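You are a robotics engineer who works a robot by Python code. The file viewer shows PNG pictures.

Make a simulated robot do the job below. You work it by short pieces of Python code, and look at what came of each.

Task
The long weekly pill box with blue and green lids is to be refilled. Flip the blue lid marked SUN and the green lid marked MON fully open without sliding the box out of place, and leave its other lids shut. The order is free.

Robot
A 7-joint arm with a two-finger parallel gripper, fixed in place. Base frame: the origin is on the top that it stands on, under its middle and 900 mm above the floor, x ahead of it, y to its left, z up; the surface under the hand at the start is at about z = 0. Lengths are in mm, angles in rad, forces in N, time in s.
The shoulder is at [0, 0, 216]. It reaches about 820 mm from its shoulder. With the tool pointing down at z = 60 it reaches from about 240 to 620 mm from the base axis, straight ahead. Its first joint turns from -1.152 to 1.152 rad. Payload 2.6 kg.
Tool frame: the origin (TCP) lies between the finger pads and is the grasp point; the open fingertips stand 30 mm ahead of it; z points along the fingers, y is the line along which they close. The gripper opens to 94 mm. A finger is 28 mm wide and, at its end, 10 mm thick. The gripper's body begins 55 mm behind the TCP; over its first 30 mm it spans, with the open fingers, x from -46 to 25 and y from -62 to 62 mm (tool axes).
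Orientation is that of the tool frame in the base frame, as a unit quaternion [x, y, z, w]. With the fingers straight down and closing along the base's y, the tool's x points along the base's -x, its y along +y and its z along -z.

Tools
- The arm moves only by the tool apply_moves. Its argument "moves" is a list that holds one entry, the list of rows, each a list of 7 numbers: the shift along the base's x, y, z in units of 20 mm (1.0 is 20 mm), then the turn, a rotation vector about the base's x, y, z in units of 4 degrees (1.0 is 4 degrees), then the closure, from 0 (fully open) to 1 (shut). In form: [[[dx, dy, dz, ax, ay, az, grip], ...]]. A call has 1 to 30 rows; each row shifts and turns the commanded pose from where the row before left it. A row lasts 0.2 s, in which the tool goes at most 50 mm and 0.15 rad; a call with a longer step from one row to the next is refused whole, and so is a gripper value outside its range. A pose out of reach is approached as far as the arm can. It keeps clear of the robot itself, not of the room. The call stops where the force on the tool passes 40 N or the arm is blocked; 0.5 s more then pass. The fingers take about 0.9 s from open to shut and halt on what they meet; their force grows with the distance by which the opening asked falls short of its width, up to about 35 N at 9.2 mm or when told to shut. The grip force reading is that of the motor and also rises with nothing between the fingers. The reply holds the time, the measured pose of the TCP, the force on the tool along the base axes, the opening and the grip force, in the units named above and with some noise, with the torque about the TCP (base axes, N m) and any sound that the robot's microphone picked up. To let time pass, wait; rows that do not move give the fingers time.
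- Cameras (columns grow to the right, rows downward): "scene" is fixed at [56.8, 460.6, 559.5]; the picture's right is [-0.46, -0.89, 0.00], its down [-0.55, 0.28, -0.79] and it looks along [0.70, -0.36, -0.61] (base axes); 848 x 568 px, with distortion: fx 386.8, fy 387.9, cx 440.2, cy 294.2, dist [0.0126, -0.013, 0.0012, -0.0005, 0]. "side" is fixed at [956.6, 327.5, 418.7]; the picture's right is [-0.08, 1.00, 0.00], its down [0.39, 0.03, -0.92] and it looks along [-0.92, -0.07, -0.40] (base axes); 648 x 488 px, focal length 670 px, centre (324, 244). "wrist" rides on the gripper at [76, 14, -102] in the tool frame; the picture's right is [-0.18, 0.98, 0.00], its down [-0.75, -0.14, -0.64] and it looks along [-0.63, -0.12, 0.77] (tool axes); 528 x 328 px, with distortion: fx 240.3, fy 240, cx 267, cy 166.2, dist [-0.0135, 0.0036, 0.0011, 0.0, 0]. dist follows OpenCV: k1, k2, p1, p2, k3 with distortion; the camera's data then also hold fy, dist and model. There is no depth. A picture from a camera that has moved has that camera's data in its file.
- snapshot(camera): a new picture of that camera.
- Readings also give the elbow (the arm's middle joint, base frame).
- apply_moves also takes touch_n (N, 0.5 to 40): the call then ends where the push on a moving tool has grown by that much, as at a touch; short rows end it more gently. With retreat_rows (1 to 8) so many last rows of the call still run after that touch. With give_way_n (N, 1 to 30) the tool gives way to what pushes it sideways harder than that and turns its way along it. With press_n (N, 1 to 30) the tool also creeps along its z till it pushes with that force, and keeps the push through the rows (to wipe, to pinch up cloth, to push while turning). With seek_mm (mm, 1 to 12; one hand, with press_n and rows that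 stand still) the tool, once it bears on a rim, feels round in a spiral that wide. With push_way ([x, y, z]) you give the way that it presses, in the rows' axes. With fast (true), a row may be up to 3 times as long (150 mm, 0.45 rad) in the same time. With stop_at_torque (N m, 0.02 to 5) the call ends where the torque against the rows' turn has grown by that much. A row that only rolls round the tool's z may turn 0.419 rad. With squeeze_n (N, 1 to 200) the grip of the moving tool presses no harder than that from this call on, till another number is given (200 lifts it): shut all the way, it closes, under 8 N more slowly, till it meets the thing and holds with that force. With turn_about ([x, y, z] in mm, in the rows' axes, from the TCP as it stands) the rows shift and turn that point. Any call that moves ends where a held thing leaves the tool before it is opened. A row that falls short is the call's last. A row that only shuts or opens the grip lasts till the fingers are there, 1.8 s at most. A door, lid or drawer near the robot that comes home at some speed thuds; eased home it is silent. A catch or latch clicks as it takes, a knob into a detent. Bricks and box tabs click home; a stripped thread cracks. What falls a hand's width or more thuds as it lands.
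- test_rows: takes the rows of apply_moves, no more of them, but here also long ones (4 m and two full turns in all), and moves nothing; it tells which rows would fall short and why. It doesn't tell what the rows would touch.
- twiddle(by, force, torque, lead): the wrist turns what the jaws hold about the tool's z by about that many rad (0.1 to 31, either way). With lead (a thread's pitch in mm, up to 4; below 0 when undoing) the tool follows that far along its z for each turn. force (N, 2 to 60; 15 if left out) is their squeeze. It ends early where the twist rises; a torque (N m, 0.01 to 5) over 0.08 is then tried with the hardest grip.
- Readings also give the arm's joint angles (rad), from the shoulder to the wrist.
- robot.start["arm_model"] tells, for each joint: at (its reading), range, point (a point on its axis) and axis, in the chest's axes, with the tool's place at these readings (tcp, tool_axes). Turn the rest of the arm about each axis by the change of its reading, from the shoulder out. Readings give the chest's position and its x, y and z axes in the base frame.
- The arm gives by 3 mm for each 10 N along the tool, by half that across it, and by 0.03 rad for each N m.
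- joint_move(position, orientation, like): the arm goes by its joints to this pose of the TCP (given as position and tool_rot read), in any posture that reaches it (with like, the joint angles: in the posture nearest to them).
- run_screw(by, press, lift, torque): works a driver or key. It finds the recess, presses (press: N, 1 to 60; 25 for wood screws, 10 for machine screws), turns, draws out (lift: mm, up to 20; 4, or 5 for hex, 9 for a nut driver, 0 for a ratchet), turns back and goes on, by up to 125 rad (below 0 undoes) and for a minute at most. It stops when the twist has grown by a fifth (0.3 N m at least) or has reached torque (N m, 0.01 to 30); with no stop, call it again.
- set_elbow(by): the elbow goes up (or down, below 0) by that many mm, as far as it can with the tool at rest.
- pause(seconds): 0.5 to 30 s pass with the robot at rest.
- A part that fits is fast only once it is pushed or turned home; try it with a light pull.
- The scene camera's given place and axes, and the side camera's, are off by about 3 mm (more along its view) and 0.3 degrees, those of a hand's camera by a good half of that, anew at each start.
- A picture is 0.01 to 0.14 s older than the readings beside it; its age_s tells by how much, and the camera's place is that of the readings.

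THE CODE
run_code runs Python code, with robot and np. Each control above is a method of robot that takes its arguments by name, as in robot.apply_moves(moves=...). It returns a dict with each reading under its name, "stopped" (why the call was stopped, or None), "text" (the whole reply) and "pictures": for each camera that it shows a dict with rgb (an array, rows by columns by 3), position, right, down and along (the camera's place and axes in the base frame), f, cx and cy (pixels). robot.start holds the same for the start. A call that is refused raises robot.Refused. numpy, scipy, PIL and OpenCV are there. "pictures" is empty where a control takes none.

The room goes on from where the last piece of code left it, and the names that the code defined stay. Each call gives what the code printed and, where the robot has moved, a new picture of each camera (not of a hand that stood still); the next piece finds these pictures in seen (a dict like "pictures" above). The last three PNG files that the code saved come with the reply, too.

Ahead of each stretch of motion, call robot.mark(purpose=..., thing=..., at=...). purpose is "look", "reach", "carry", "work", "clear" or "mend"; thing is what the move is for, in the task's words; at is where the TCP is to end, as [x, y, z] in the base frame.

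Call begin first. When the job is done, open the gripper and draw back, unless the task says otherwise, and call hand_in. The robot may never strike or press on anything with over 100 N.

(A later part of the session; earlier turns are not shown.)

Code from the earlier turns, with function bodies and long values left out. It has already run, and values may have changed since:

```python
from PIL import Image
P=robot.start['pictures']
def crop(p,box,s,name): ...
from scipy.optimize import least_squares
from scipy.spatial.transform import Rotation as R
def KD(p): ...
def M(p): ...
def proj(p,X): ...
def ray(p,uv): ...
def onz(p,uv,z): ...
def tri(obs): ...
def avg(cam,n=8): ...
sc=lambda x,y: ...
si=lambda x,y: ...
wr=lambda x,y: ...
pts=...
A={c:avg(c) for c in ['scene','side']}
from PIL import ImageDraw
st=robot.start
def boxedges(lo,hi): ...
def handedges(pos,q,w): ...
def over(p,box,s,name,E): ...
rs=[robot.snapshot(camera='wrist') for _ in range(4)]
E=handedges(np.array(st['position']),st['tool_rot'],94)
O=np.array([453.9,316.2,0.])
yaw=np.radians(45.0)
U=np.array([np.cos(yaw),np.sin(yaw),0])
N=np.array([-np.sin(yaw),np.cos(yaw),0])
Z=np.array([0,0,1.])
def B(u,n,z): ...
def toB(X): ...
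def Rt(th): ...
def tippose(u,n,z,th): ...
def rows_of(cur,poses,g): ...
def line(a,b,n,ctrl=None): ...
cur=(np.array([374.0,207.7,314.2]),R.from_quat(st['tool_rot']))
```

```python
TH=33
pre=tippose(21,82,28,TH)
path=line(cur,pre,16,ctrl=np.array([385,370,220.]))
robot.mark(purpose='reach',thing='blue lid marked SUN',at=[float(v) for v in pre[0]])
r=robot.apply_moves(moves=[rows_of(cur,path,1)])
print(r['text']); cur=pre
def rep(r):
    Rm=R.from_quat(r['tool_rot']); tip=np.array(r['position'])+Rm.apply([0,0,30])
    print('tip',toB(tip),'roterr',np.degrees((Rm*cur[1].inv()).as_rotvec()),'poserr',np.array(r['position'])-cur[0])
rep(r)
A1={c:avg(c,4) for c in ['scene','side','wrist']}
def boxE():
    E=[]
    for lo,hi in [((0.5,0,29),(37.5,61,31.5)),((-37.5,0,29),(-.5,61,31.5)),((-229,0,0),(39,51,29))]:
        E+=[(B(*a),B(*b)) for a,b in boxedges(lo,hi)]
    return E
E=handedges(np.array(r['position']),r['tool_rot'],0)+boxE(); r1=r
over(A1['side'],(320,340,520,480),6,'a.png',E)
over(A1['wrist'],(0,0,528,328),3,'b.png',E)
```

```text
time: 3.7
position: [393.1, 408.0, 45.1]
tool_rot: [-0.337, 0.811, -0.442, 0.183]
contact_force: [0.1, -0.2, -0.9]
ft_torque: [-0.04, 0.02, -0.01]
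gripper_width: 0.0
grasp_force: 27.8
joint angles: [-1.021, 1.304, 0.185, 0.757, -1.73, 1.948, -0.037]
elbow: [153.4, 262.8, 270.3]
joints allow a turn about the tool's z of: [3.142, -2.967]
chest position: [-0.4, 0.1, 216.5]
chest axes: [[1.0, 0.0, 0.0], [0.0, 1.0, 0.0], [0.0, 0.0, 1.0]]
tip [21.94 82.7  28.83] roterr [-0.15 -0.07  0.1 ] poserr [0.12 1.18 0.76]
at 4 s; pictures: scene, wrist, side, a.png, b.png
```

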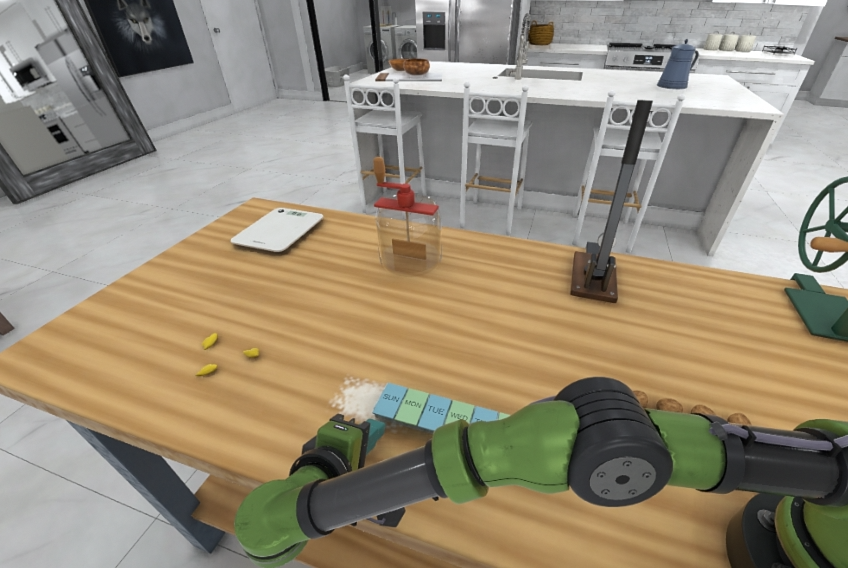

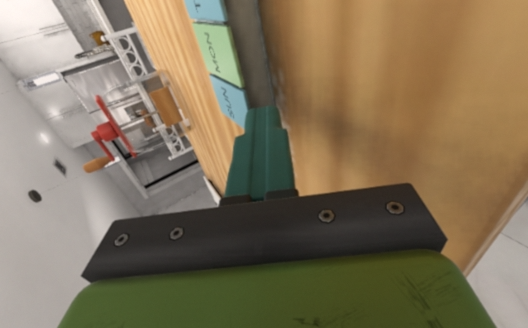

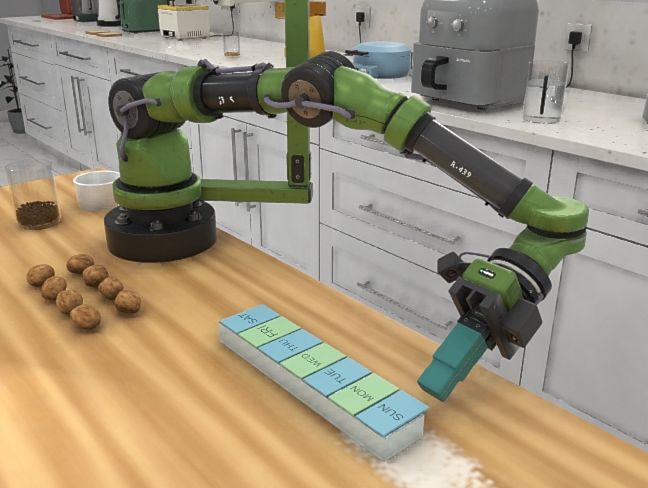

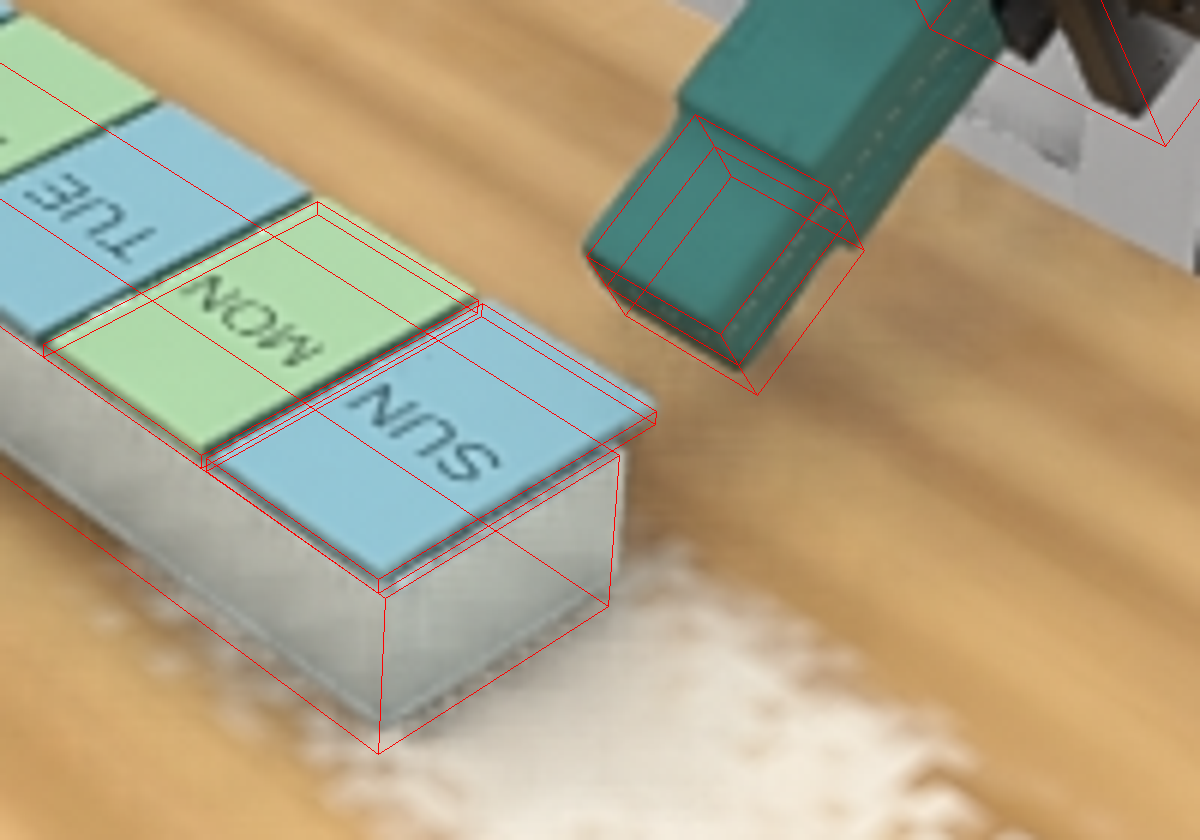

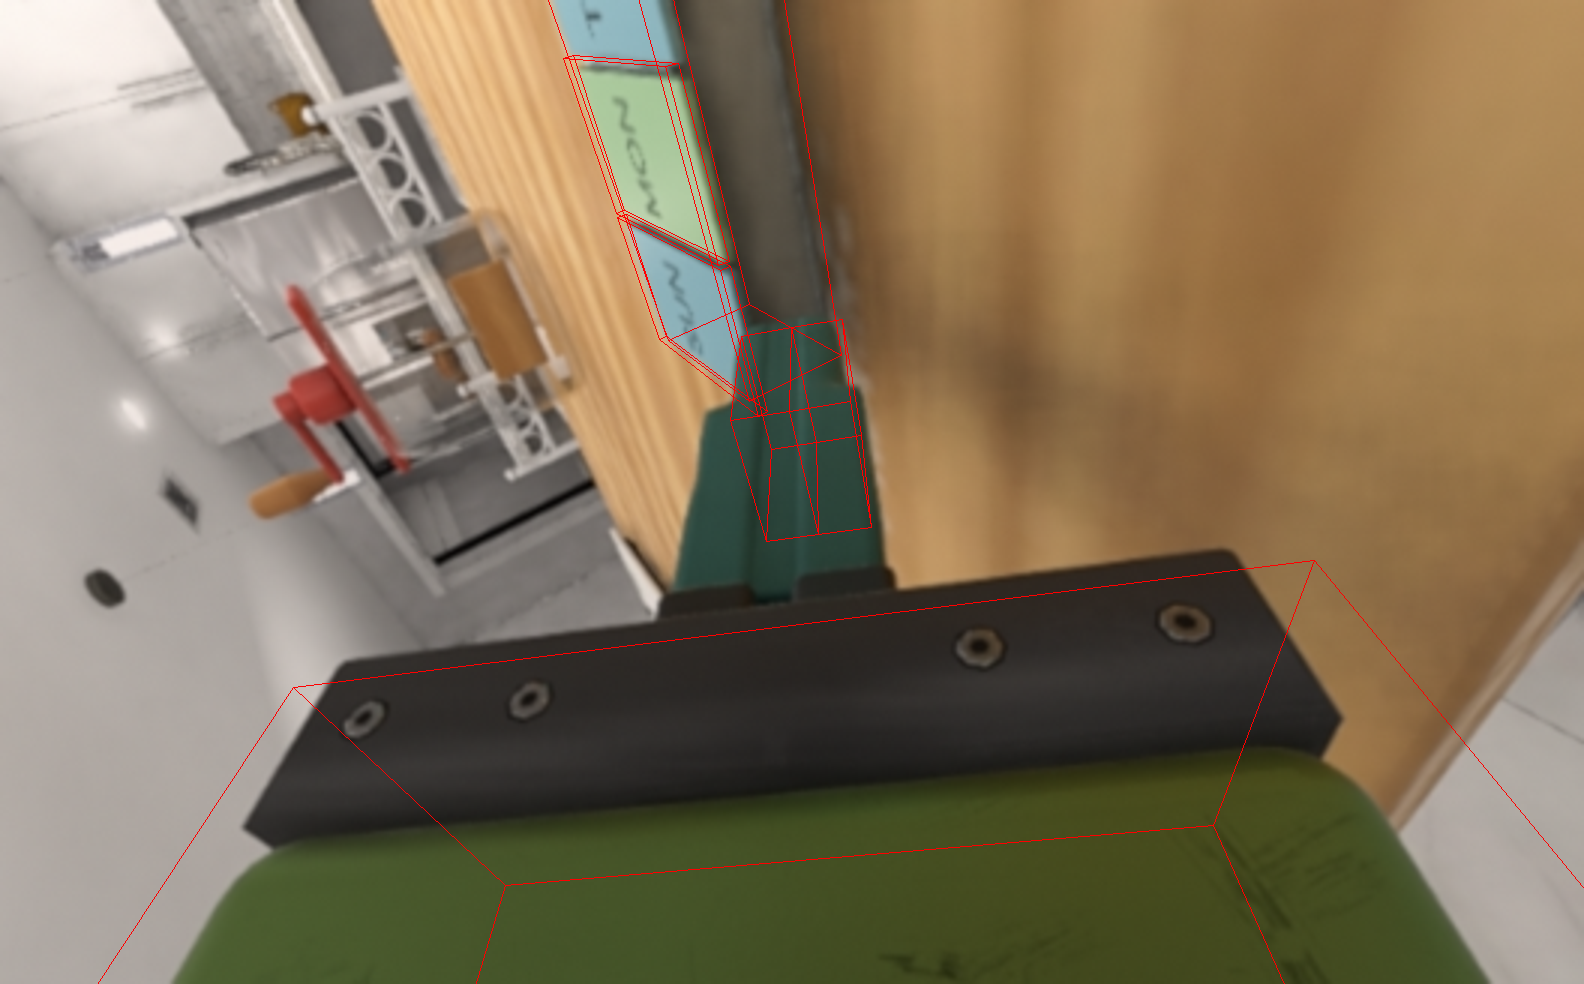

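```python
def cropg(p,box,s,name,g=0.7):
    q=dict(p);q['rgb']=255*(np.asarray(p['rgb'],float)/255)**g; crop(q,box,s,name)
cropg(A1['wrist'],(175,0,305,145),9,'a.png')
cropg(A1['side'],(375,340,485,470),10,'b.png',0.8)
cropg(A1['scene'],(350,375,440,455),12,'c.png')
```

```text
at 4 s; pictures: a.png, b.png, c.png
```

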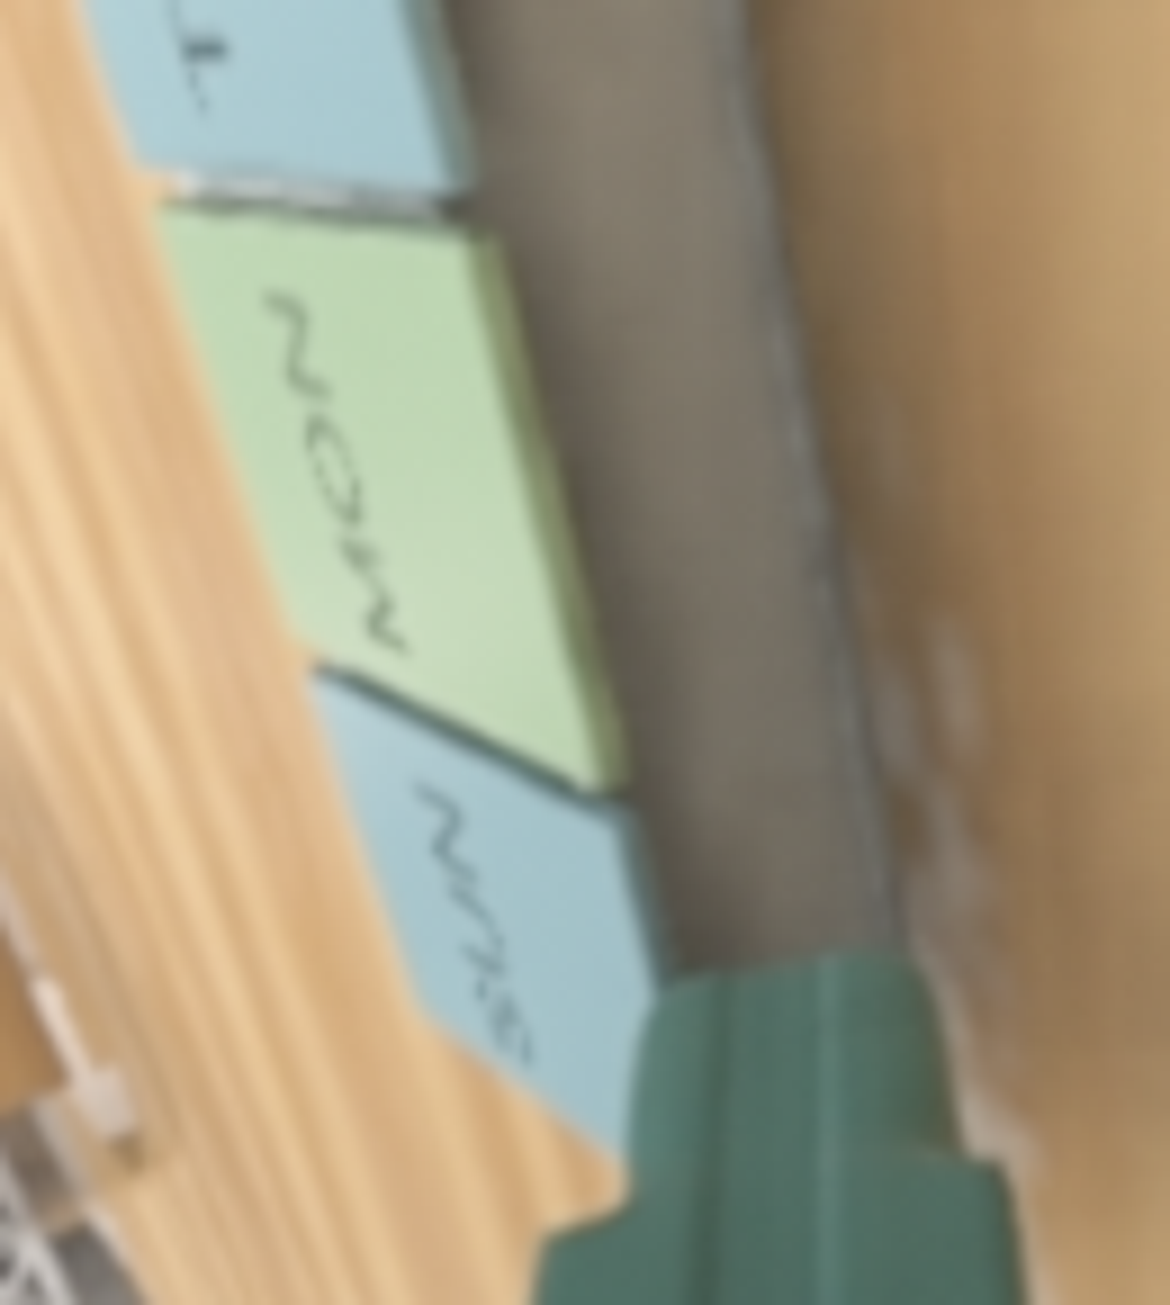

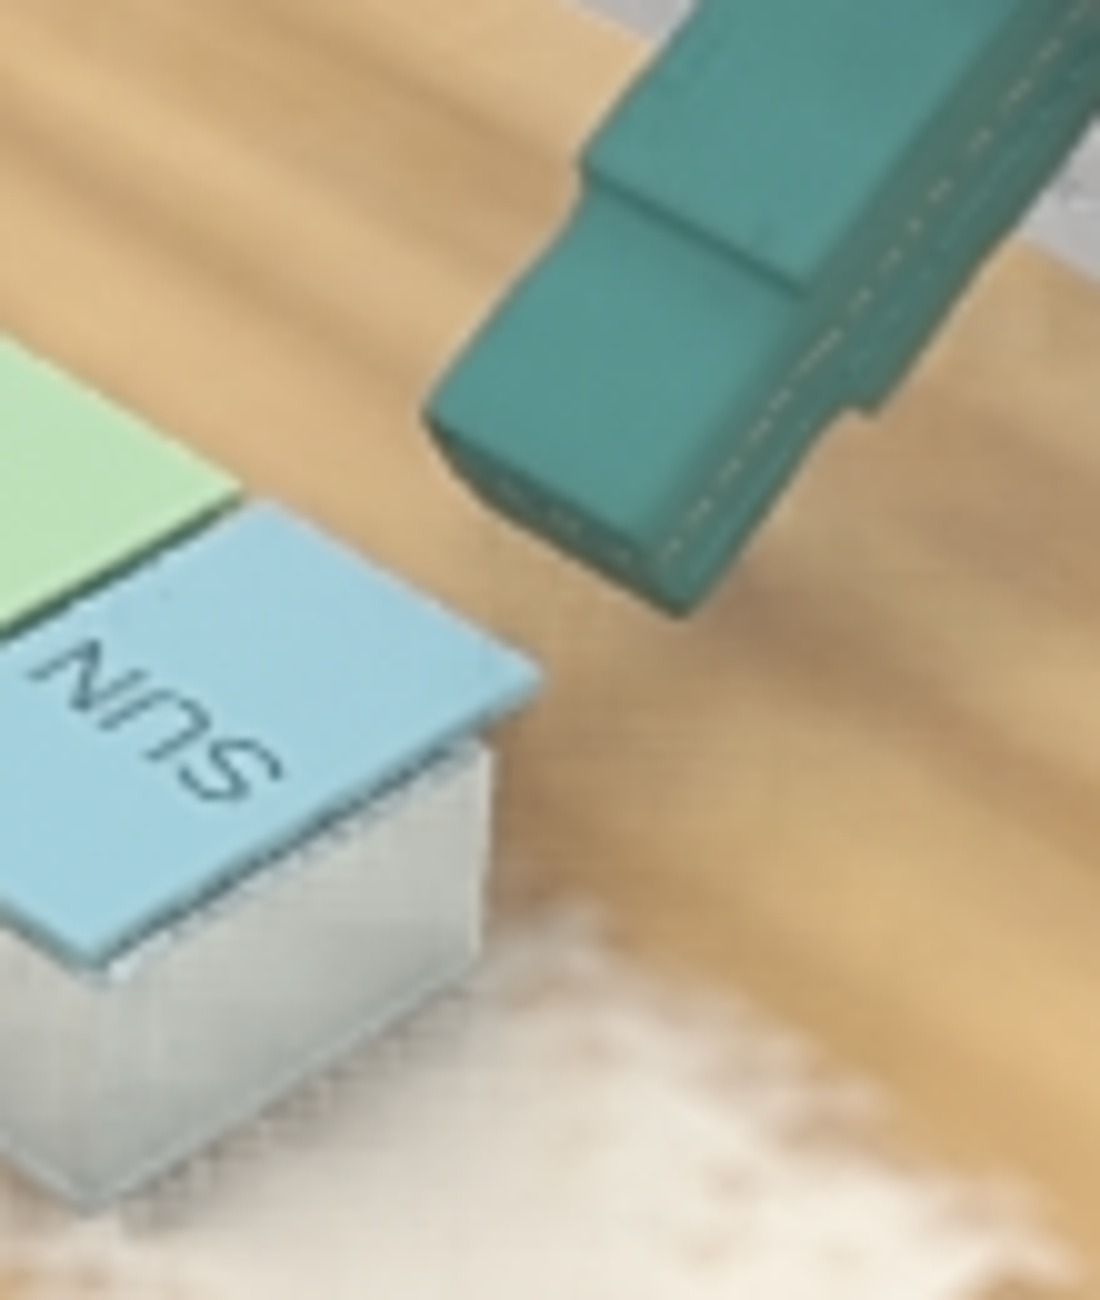

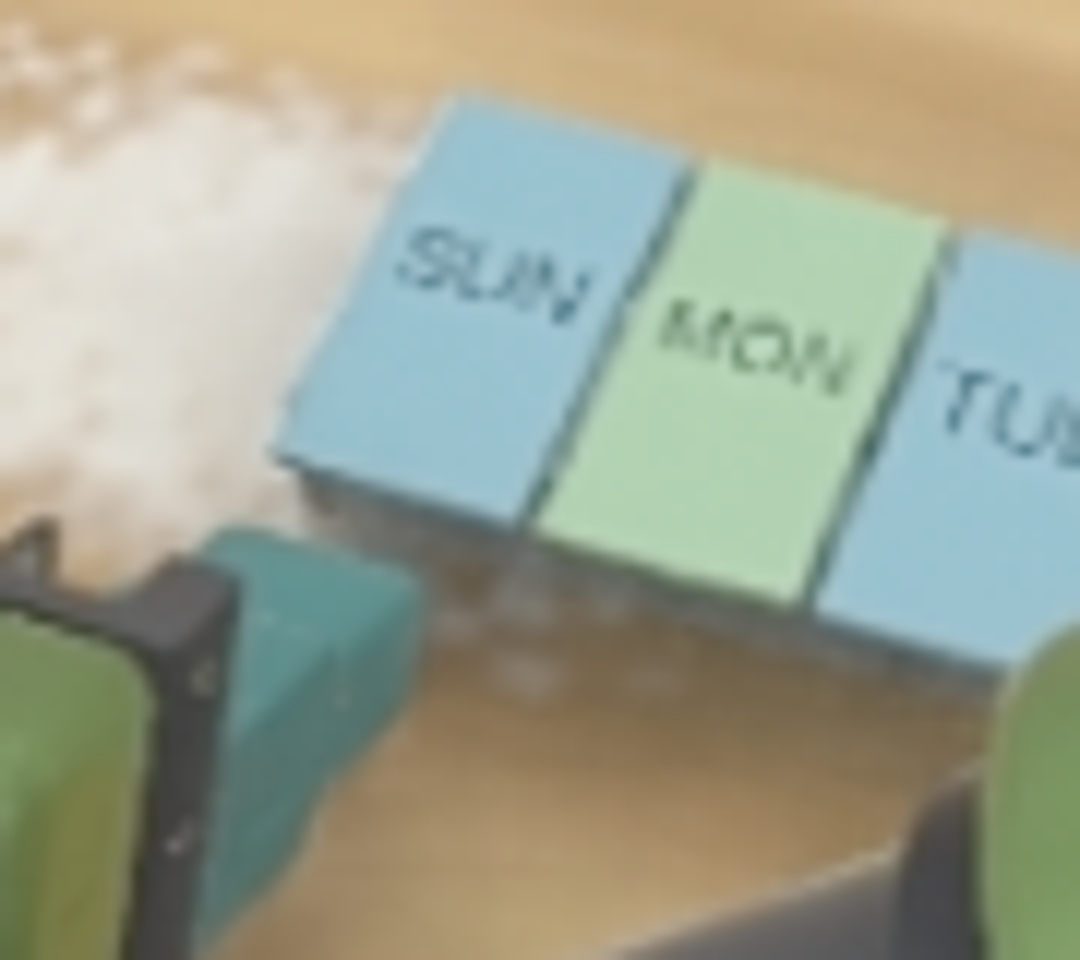

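```python
def mk(x0,y0,s): return lambda x,y:np.array([x0+x/s-.5,y0+y/s-.5])
w1=mk(175,0,9); s1=mk(375,340,10); c1=mk(350,375,12); hs=mk(440,110,6); hi=mk(140,0,7); hw=mk(60,70,3)
def adj(p,d):
    q=dict(p);m=M(p); q['position']=np.array(p['position'])+d[:3]@m
    m2=R.from_rotvec(np.radians(d[3:6])).as_matrix()@m
    q['right'],q['down'],q['along']=m2; q['cx']=p['cx']-.5;q['cy']=p['cy']-.5; return q
R0=R.from_quat(st['tool_rot']); p0=np.array([374.0,207.5,314.4])
camT=R0.inv().apply(P['wrist']['position']-p0); camR=M(P['wrist'])@R0.as_matrix()
def toolfrom(p):
    Rm=R.from_matrix(M(p).T@camR); return np.array(p['position'])-Rm.apply(camT),Rm
p1,R1=toolfrom(A1['wrist']); print(camT,p1,r1['position'])
def res(x):
    dS,dI,dW=x[0:6],x[6:12],x[12:18]
    ox,oy,yw,pt,L,H,T,D,y1,y2,xs,zs,wx,zt,yo=x[18:33]; e1=x[33:36]; e0=x[36:39]
    u=np.array([np.cos(np.radians(yw)),np.sin(np.radians(yw)),0]);n=np.array([-u[1],u[0],0])
    b=lambda a,c,z:np.array([ox,oy,z])+a*u+c*n
    S=adj(P['scene'],dS);I=adj(P['side'],dI);W0=adj(P['wrist'],dW);W1=adj(A1['wrist'],dW)
    W1['position']=W1['position']+e1;W0['position']=W0['position']+e0
    out=[]
    def ob(c,X,uv,s=.5): out.extend((proj(c,X)[0]-uv)/s)
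    mod={'SUNfront':b(pt-.7,L,H),'SUNback':b(pt-.7,0,H),'SM f':b(0,L,H),'SM b':b(0,0,H),'MT f':b(-pt,L,H),'MT b':b(-pt,0,H),'SATf':b(-6*pt+.7,L,H),'SATb':b(-6*pt+.7,0,H)}
    for k,o in pts.items():
        for c,(_,uv) in zip([S,I,W0],o): ob(c,mod[k],uv)
    for k,uv in {'SUNback':(420,1015),'SM f':(600,803),'SM b':(303,657),'MT f':(455,213),'MT b':(147,190)}.items(): ob(W1,mod[k],w1(*uv))
    ob(I,b(pt+.7,0,T),s1(88,1218));ob(I,b(pt+.7,D,T),s1(478,968));ob(I,b(pt+.7,D,H-2.3),s1(495,742))
    a,c=proj(W1,[b(-50,D,T),b(30,D,T)]);t=(c-a)/np.linalg.norm(c-a)
    for uv in [(752,30),(838,560),(900,900)]:
        d=w1(*uv)-a; out.append((d[0]*t[1]-d[1]*t[0])/.8)
    h0=lambda *v:p0+e0+R0.apply(v); h1=lambda *v:p1+e1+R1.apply(v)
    for y,a,c in [(-y2,(184,508),(277,52)),(-y1,(349,490),(430,53)),(y1,(800,438),(802,57)),(y2,(1005,413),(957,59))]:
        ob(W0,h0(xs,y,zs),hw(*a)); ob(I,h0(-xs,y,zs),hi(*c))
    ob(S,h0(xs,y2,zs),hs(345,604));ob(S,h0(xs,y1,zs),hs(435,582));ob(S,h0(xs,-y1,zs),hs(637,533))
    ob(W0,h0(wx,-yo,zt),hw(383,153),1);ob(W0,h0(-wx,-yo,zt),hw(427,253),1);ob(W0,h0(wx,yo,zt),hw(846,71),1);ob(W0,h0(-wx,yo,zt),hw(845,188),1)
    ob(S,h0(-wx,-yo,zt),hs(549,853),1);ob(S,h0(wx,-yo,zt),hs(628,914),1)
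    ob(I,h0(-wx,-yo,zt),hi(297,848),1);ob(I,h0(wx,-yo,zt),hi(347,803),1);ob(I,h0(-wx,yo,zt),hi(1056,862),1)
    ob(W1,h1(wx,0,zt),w1(783,962),1); ob(I,h1(-wx,0,zt),s1(660,572),1); ob(I,h1(wx,0,zt),s1(447,462),1.5)
    for d,s in ((dS,1),(dI,1),(dW,.6)): out.extend(d/(s*np.array([2,2,3,.25,.25,.25])))
    out.extend(e1/.5);out.extend(e0/.5);out.append(T/1.5)
    return np.array(out)
x0=np.r_[np.zeros(18),453.9,316.2,45,38,61,30,0,52,23,41,24,-67,13,29,47,np.zeros(6)]
f=least_squares(res,x0); x=f.x
sd=np.sqrt(np.diag(np.linalg.inv(f.jac.T@f.jac)))
print(x[:18].reshape(3,6)); 
for nme,v,s in zip('ox,oy,yw,pt,L,H,T,D,y1,y2,xs,zs,wx,zt,yo'.split(','),x[18:],sd[18:]): print(nme,round(v,2),round(s,2))
print(x[33:],np.sqrt(np.mean(f.fun**2)),np.abs(f.fun).max())
```

```text
[  75.8   12.7 -102.4] [393.16 406.11  42.77] [393.1, 408.0, 45.1]
[[-0.2   2.8   7.47  0.17  0.07 -0.  ]
 [-0.89 -0.22 -3.4   0.12 -0.09  0.06]
 [ 2.21  1.01 -5.37 -0.08  0.07  0.02]]
ox 453.03 0.63
oy 317.68 0.53
yw 45.24 0.13
pt 38.23 0.11
L 61.3 0.3
H 28.81 0.61
T 0.49 0.65
D 52.43 0.45
y1 21.59 0.15
y2 39.31 0.24
xs 24.25 0.48
zs -66.07 0.91
wx 13.52 0.29
zt 28.37 0.82
yo 48.14 0.31
[-0.31  0.33  0.24  0.17 -0.27 -0.08] 0.6573586475613584 2.981529356293523
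at 4 s; pictures: none, as the robot has not moved
```

```python
print(r1['pictures'].keys())
for nme,p,rr in [('start',P['wrist'],st),('snap',A1['wrist'],r1),('seen',seen['wrist'],r1)]+([('reply',r1['pictures']['wrist'],r1)] if 'wrist' in r1['pictures'] else []):
    Rm=R.from_quat(rr['tool_rot'])
    print(nme,p['position'],Rm.inv().apply(p['position']-np.array(rr['position'])),np.round(M(p)@Rm.as_matrix(),4).tolist())
```

```text
dict_keys([])
start [298.2 220.2 416.8] [  75.3   12.2 -103.2] [[-0.1833, 0.9831, 0.0001], [-0.7542, -0.1405, -0.6415], [-0.6307, -0.1176, 0.7671]]
snap [273.9 418.   87.8] [ 77.11  13.81 -99.98] [[-0.1841, 0.9829, -0.0015], [-0.7538, -0.1422, -0.6415], [-0.6308, -0.1169, 0.7672]]
seen [273.9 418.   87.8] [ 77.11  13.81 -99.98] [[-0.1841, 0.9829, -0.0015], [-0.7538, -0.1422, -0.6415], [-0.6308, -0.1169, 0.7672]]
at 4 s; pictures: none, as the robot has not moved
```

```python
dS,dI,dW=x[0:6],x[6:12],x[12:18]
O=np.array([x[18],x[19],0.]); yaw=np.radians(x[20])
U=np.array([np.cos(yaw),np.sin(yaw),0]); N=np.array([-np.sin(yaw),np.cos(yaw),0])
off=cur[0]-(p1+x[33:36]); print('off',off, 'tip',toB(p1+R1.apply([0,0,30])))
def TP(u,n,z,th=None):
    p,r=tippose(u,n,z,TH if th is None else th); return p+off,r
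def go(poses,**k):
    global cur
    r=robot.apply_moves(moves=[rows_of(cur,poses,1)],**k); cur=poses[-1]; print(r['text']); return r
def boxE(angs=(0,0)):
    E=[(B(*a),B(*b)) for a,b in boxedges((-230,0,0.5),(38.9,52.4,26.5))]
    for (u0,u1),an in zip([(.7,37.5),(-37.5,-.7)],angs):
        c,s=np.cos(np.radians(an)),np.sin(np.radians(an))
        T=lambda v:B(v[0],v[1]*c-v[2]*s,27.6+v[1]*s+v[2]*c)
        E+=[(T(a),T(b)) for a,b in boxedges((u0,0,-1.1),(u1,61.3,1.2))]
    return E
def look(angs=(0,0),box=(310,320,500,480)):
    global L_
    L_={c:adj(avg(c,3),d) for c,d in [('scene',dS),('side',dI)]}
    w=avg('wrist',3); p,Rm=toolfrom(w); L_['wrist']=adj(w,dW)
    print('tip by cam',toB(p+Rm.apply([0,0,30])))
    E=handedges(p,Rm.as_quat(),0)[:24]+boxE(angs)
    over(L_['side'],box,6,'a.png',E); over(L_['wrist'],(130,0,370,180),5,'b.png',E)
path=[TP(20.7,77.5,21),TP(21,73,15.5),TP(21,68,12.8),TP(21,63.5,12.1),TP(21,61,12)]
robot.mark(purpose='reach',thing='blue lid marked SUN',at=[float(v) for v in path[-1][0]])
r=go(path,touch_n=4); rep(r); look()
```

```text
off [0.12 0.38 1.32] tip [20.57 79.6  26.46]
time: 5.3
position: [407.2, 392.9, 30.1]
tool_rot: [-0.337, 0.812, -0.44, 0.182]
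contact_force: [-0.7, 0.1, 0.6]
ft_torque: [0.01, -0.01, 0.03]
gripper_width: 0.0
grasp_force: 27.1
joint angles: [-0.981, 1.309, 0.195, 0.801, -1.724, 1.883, 0.019]
elbow: [166.0, 254.9, 268.5]
joints allow a turn about the tool's z of: [2.967, -2.967]
chest position: [-0.4, 0.1, 216.5]
chest axes: [[1.0, 0.0, 0.0], [0.0, 1.0, 0.0], [0.0, 0.0, 1.0]]
tip [21.04 60.38 13.71] roterr [ 0.04  0.12 -0.19] poserr [ 0.44 -0.73  0.44]
tip by cam [20.64 60.42 11.16]
at 5 s; pictures: scene, wrist, side, a.png, b.png
```

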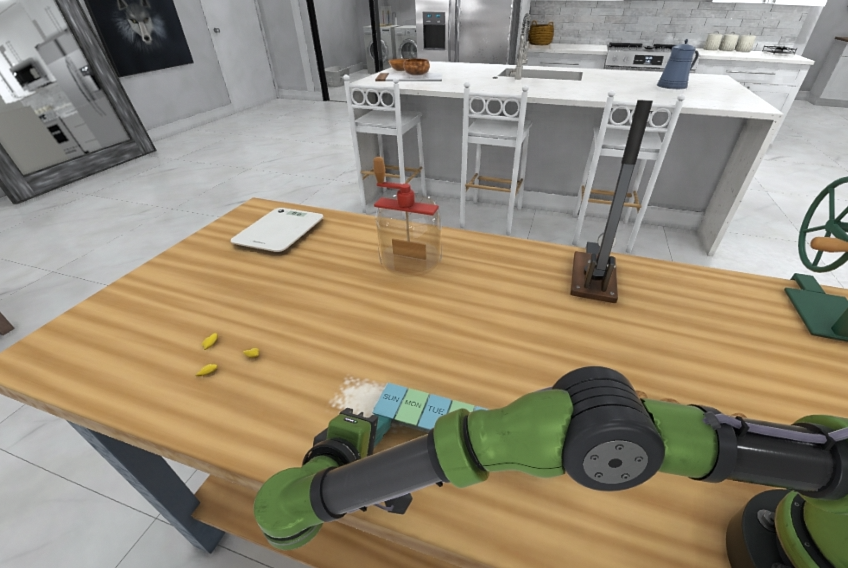

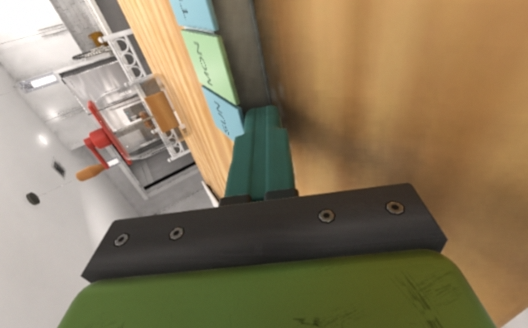

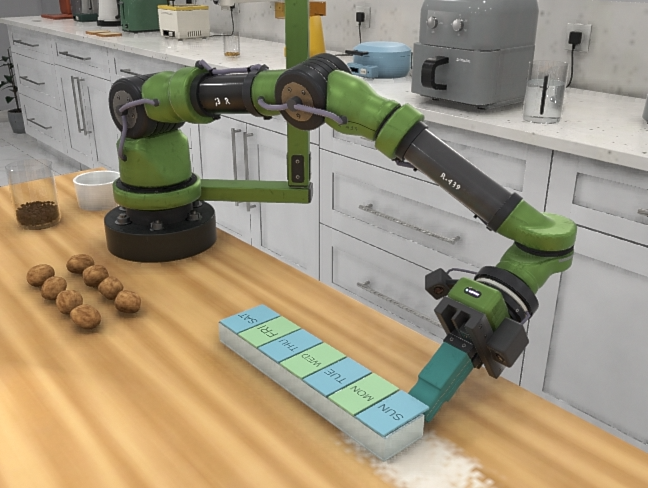

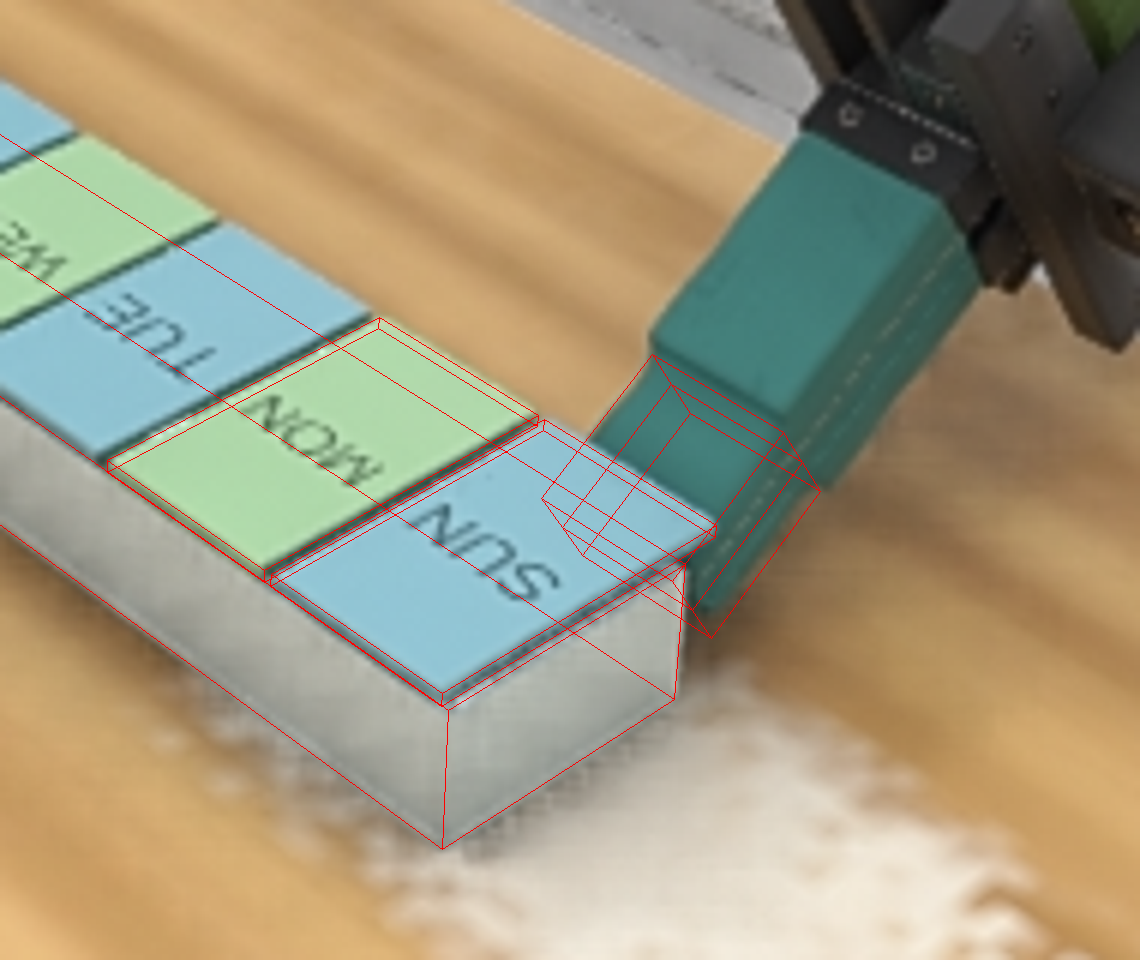

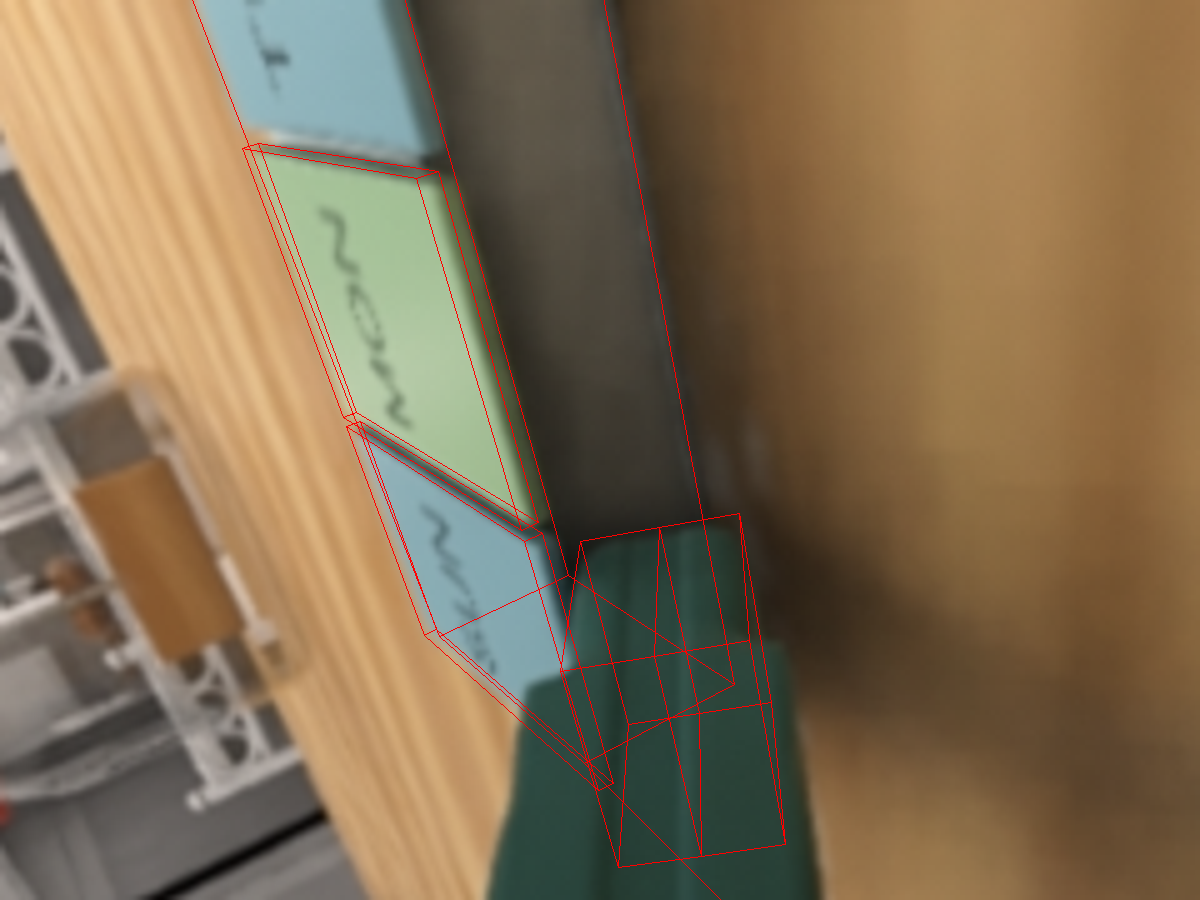

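```python
path=[TP(21,61,14),TP(21,61,16),TP(21,61,18),TP(21,60.9,20),TP(21,60.8,22),TP(21,60.6,24),TP(21,60.3,26)]
robot.mark(purpose='work',thing='blue lid marked SUN',at=[float(v) for v in path[-1][0]])
r=go(path,touch_n=8); rep(r); look((10,0))
```

```text
time: 7.1
position: [408.4, 393.3, 43.9]
tool_rot: [-0.337, 0.812, -0.44, 0.183]
contact_force: [-1.3, 0.4, -0.2]
ft_torque: [-0.01, 0.0, -0.03]
gripper_width: 0.0
grasp_force: 27.3
joint angles: [-0.963, 1.278, 0.23, 0.82, -1.765, 1.911, -0.002]
elbow: [166.7, 253.3, 282.0]
joints allow a turn about the tool's z of: [2.967, -2.967]
chest position: [-0.4, 0.1, 216.5]
chest axes: [[1.0, 0.0, 0.0], [0.0, 1.0, 0.0], [0.0, 0.0, 1.0]]
tip [22.22 59.8  27.53] roterr [ 0.08  0.03 -0.14] poserr [1.15 0.16 0.24]
tip by cam [20.11 58.55 26.31]
at 7 s; pictures: scene, wrist, side, a.png, b.png
```

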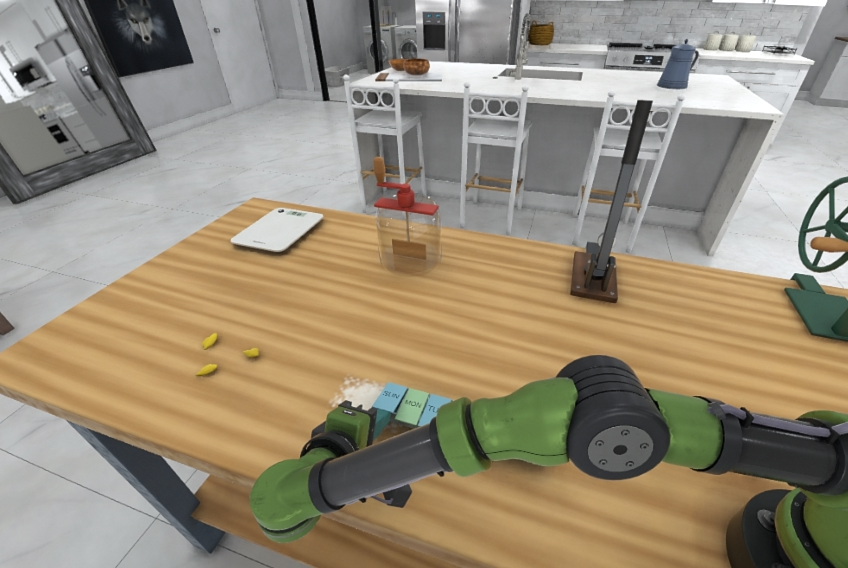

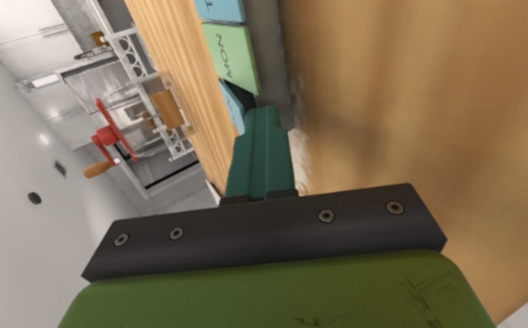

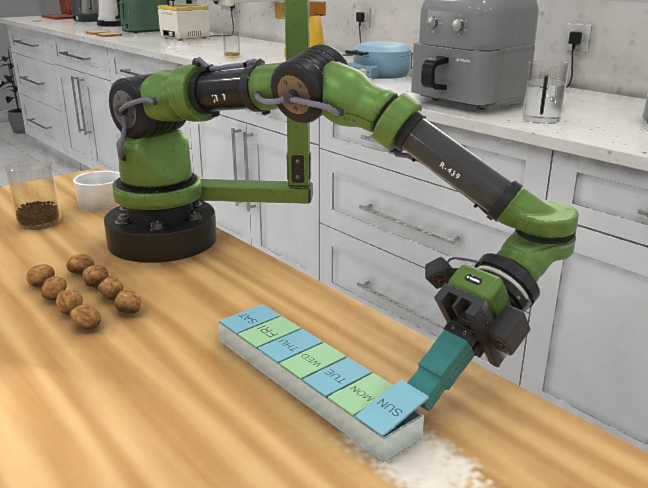

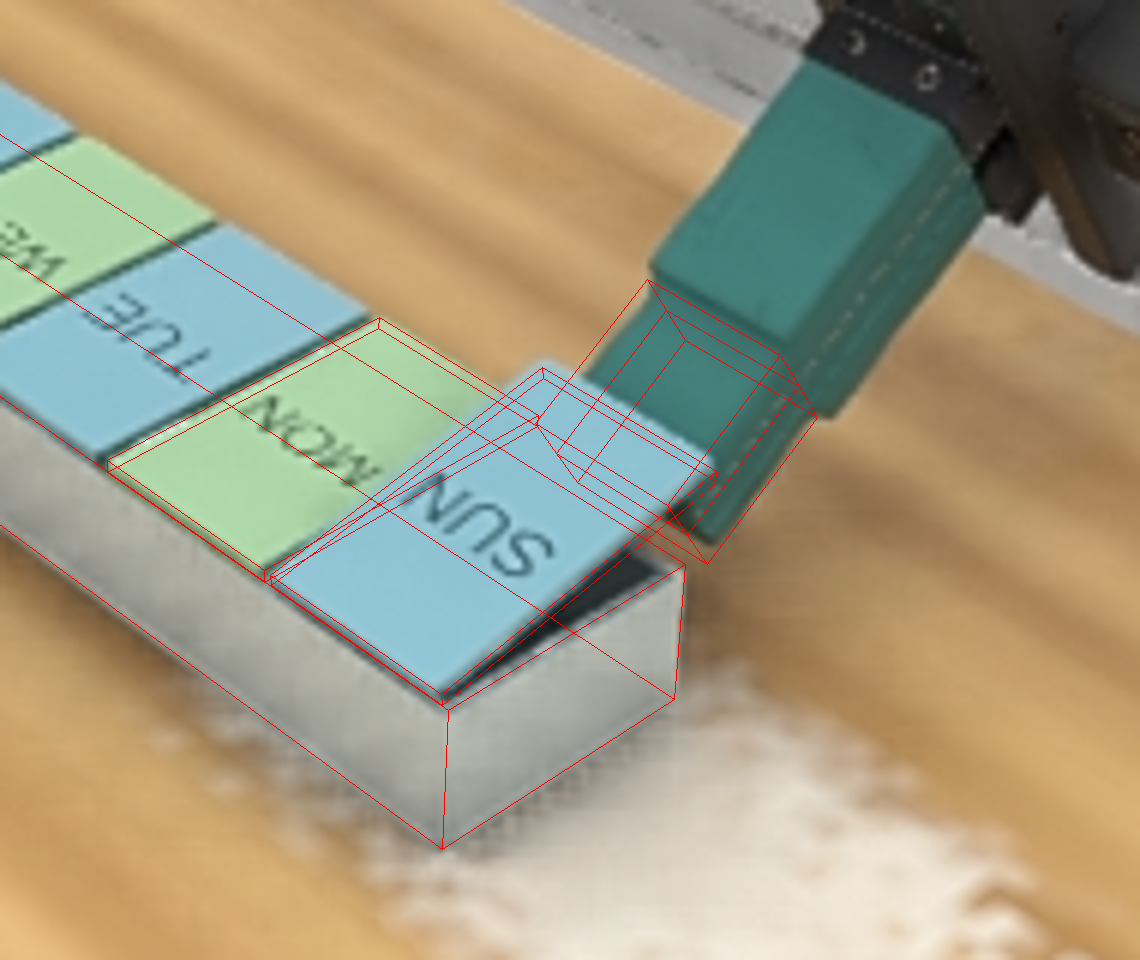

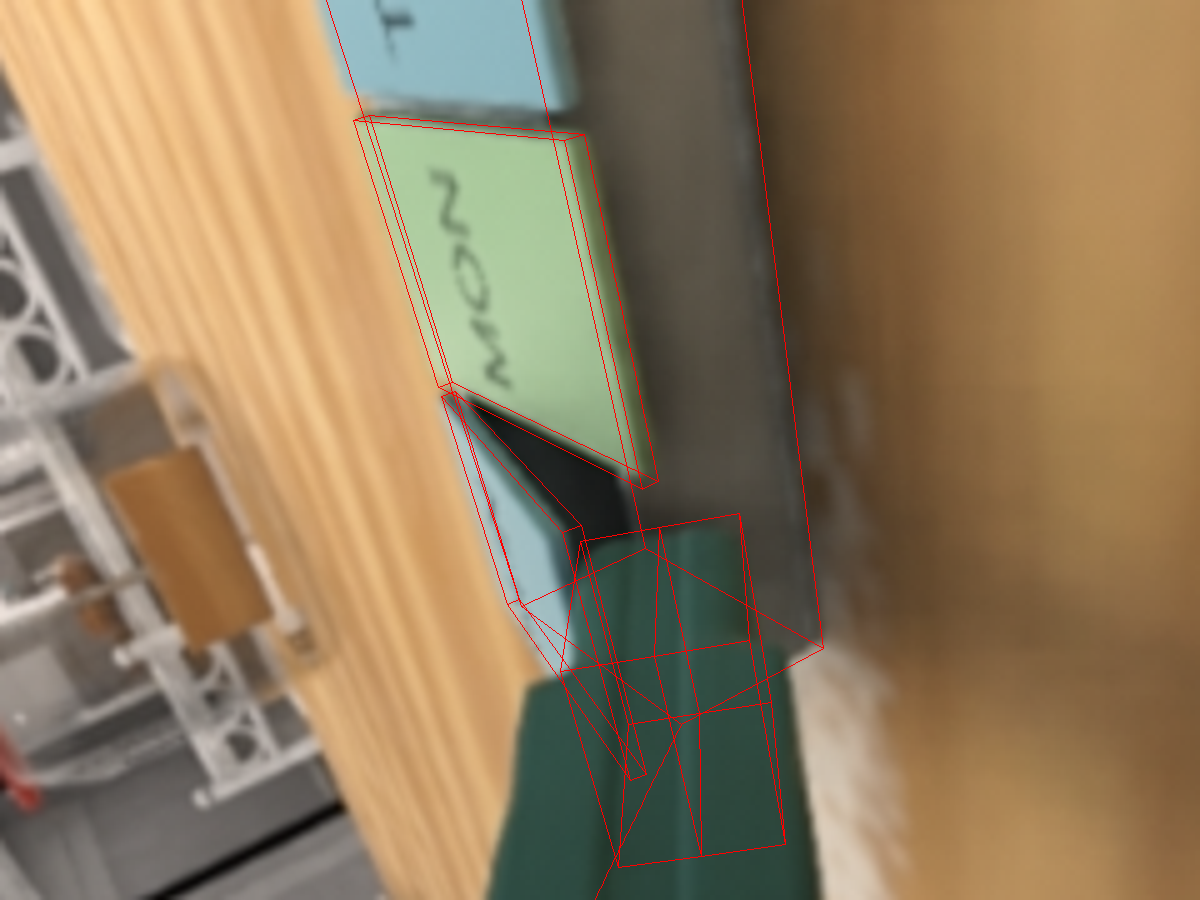

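```python
def arc(u,a,rad,th=None):
    t=np.radians(TH if th is None else th);a=np.radians(a)
    return TP(u,rad*np.cos(a)+10*np.sin(t),27.6+rad*np.sin(a)-10*np.cos(t),th)
angs=np.linspace(7,96,19)[1:]
path=[arc(21,a,np.interp(a,[7,60,96],[55.3,52,50])) for a in angs]
robot.mark(purpose='work',thing='blue lid marked SUN',at=[float(v) for v in path[-1][0]])
r=go(path,touch_n=5); rep(r); look((96,0),(300,310,490,480))
```

```text
time: 11.1
position: [451.1, 351.7, 86.4]
tool_rot: [-0.337, 0.812, -0.44, 0.182]
contact_force: [-0.9, 0.4, 1.1]
ft_torque: [0.01, -0.03, 0.05]
gripper_width: 0.0
grasp_force: 26.9
joint angles: [-0.853, 1.133, 0.222, 0.965, -1.742, 1.819, -0.005]
elbow: [188.3, 226.5, 321.6]
joints allow a turn about the tool's z of: [2.967, -2.967]
chest position: [-0.4, 0.1, 216.5]
chest axes: [[1.0, 0.0, 0.0], [0.0, 1.0, 0.0], [0.0, 0.0, 1.0]]
tip [22.7   0.2  70.01] roterr [ 0.04  0.12 -0.19] poserr [ 1.18  0.86 -0.2 ]
tip by cam [19.6   0.58 70.06]
at 11 s; pictures: scene, wrist, side, a.png, b.png
```

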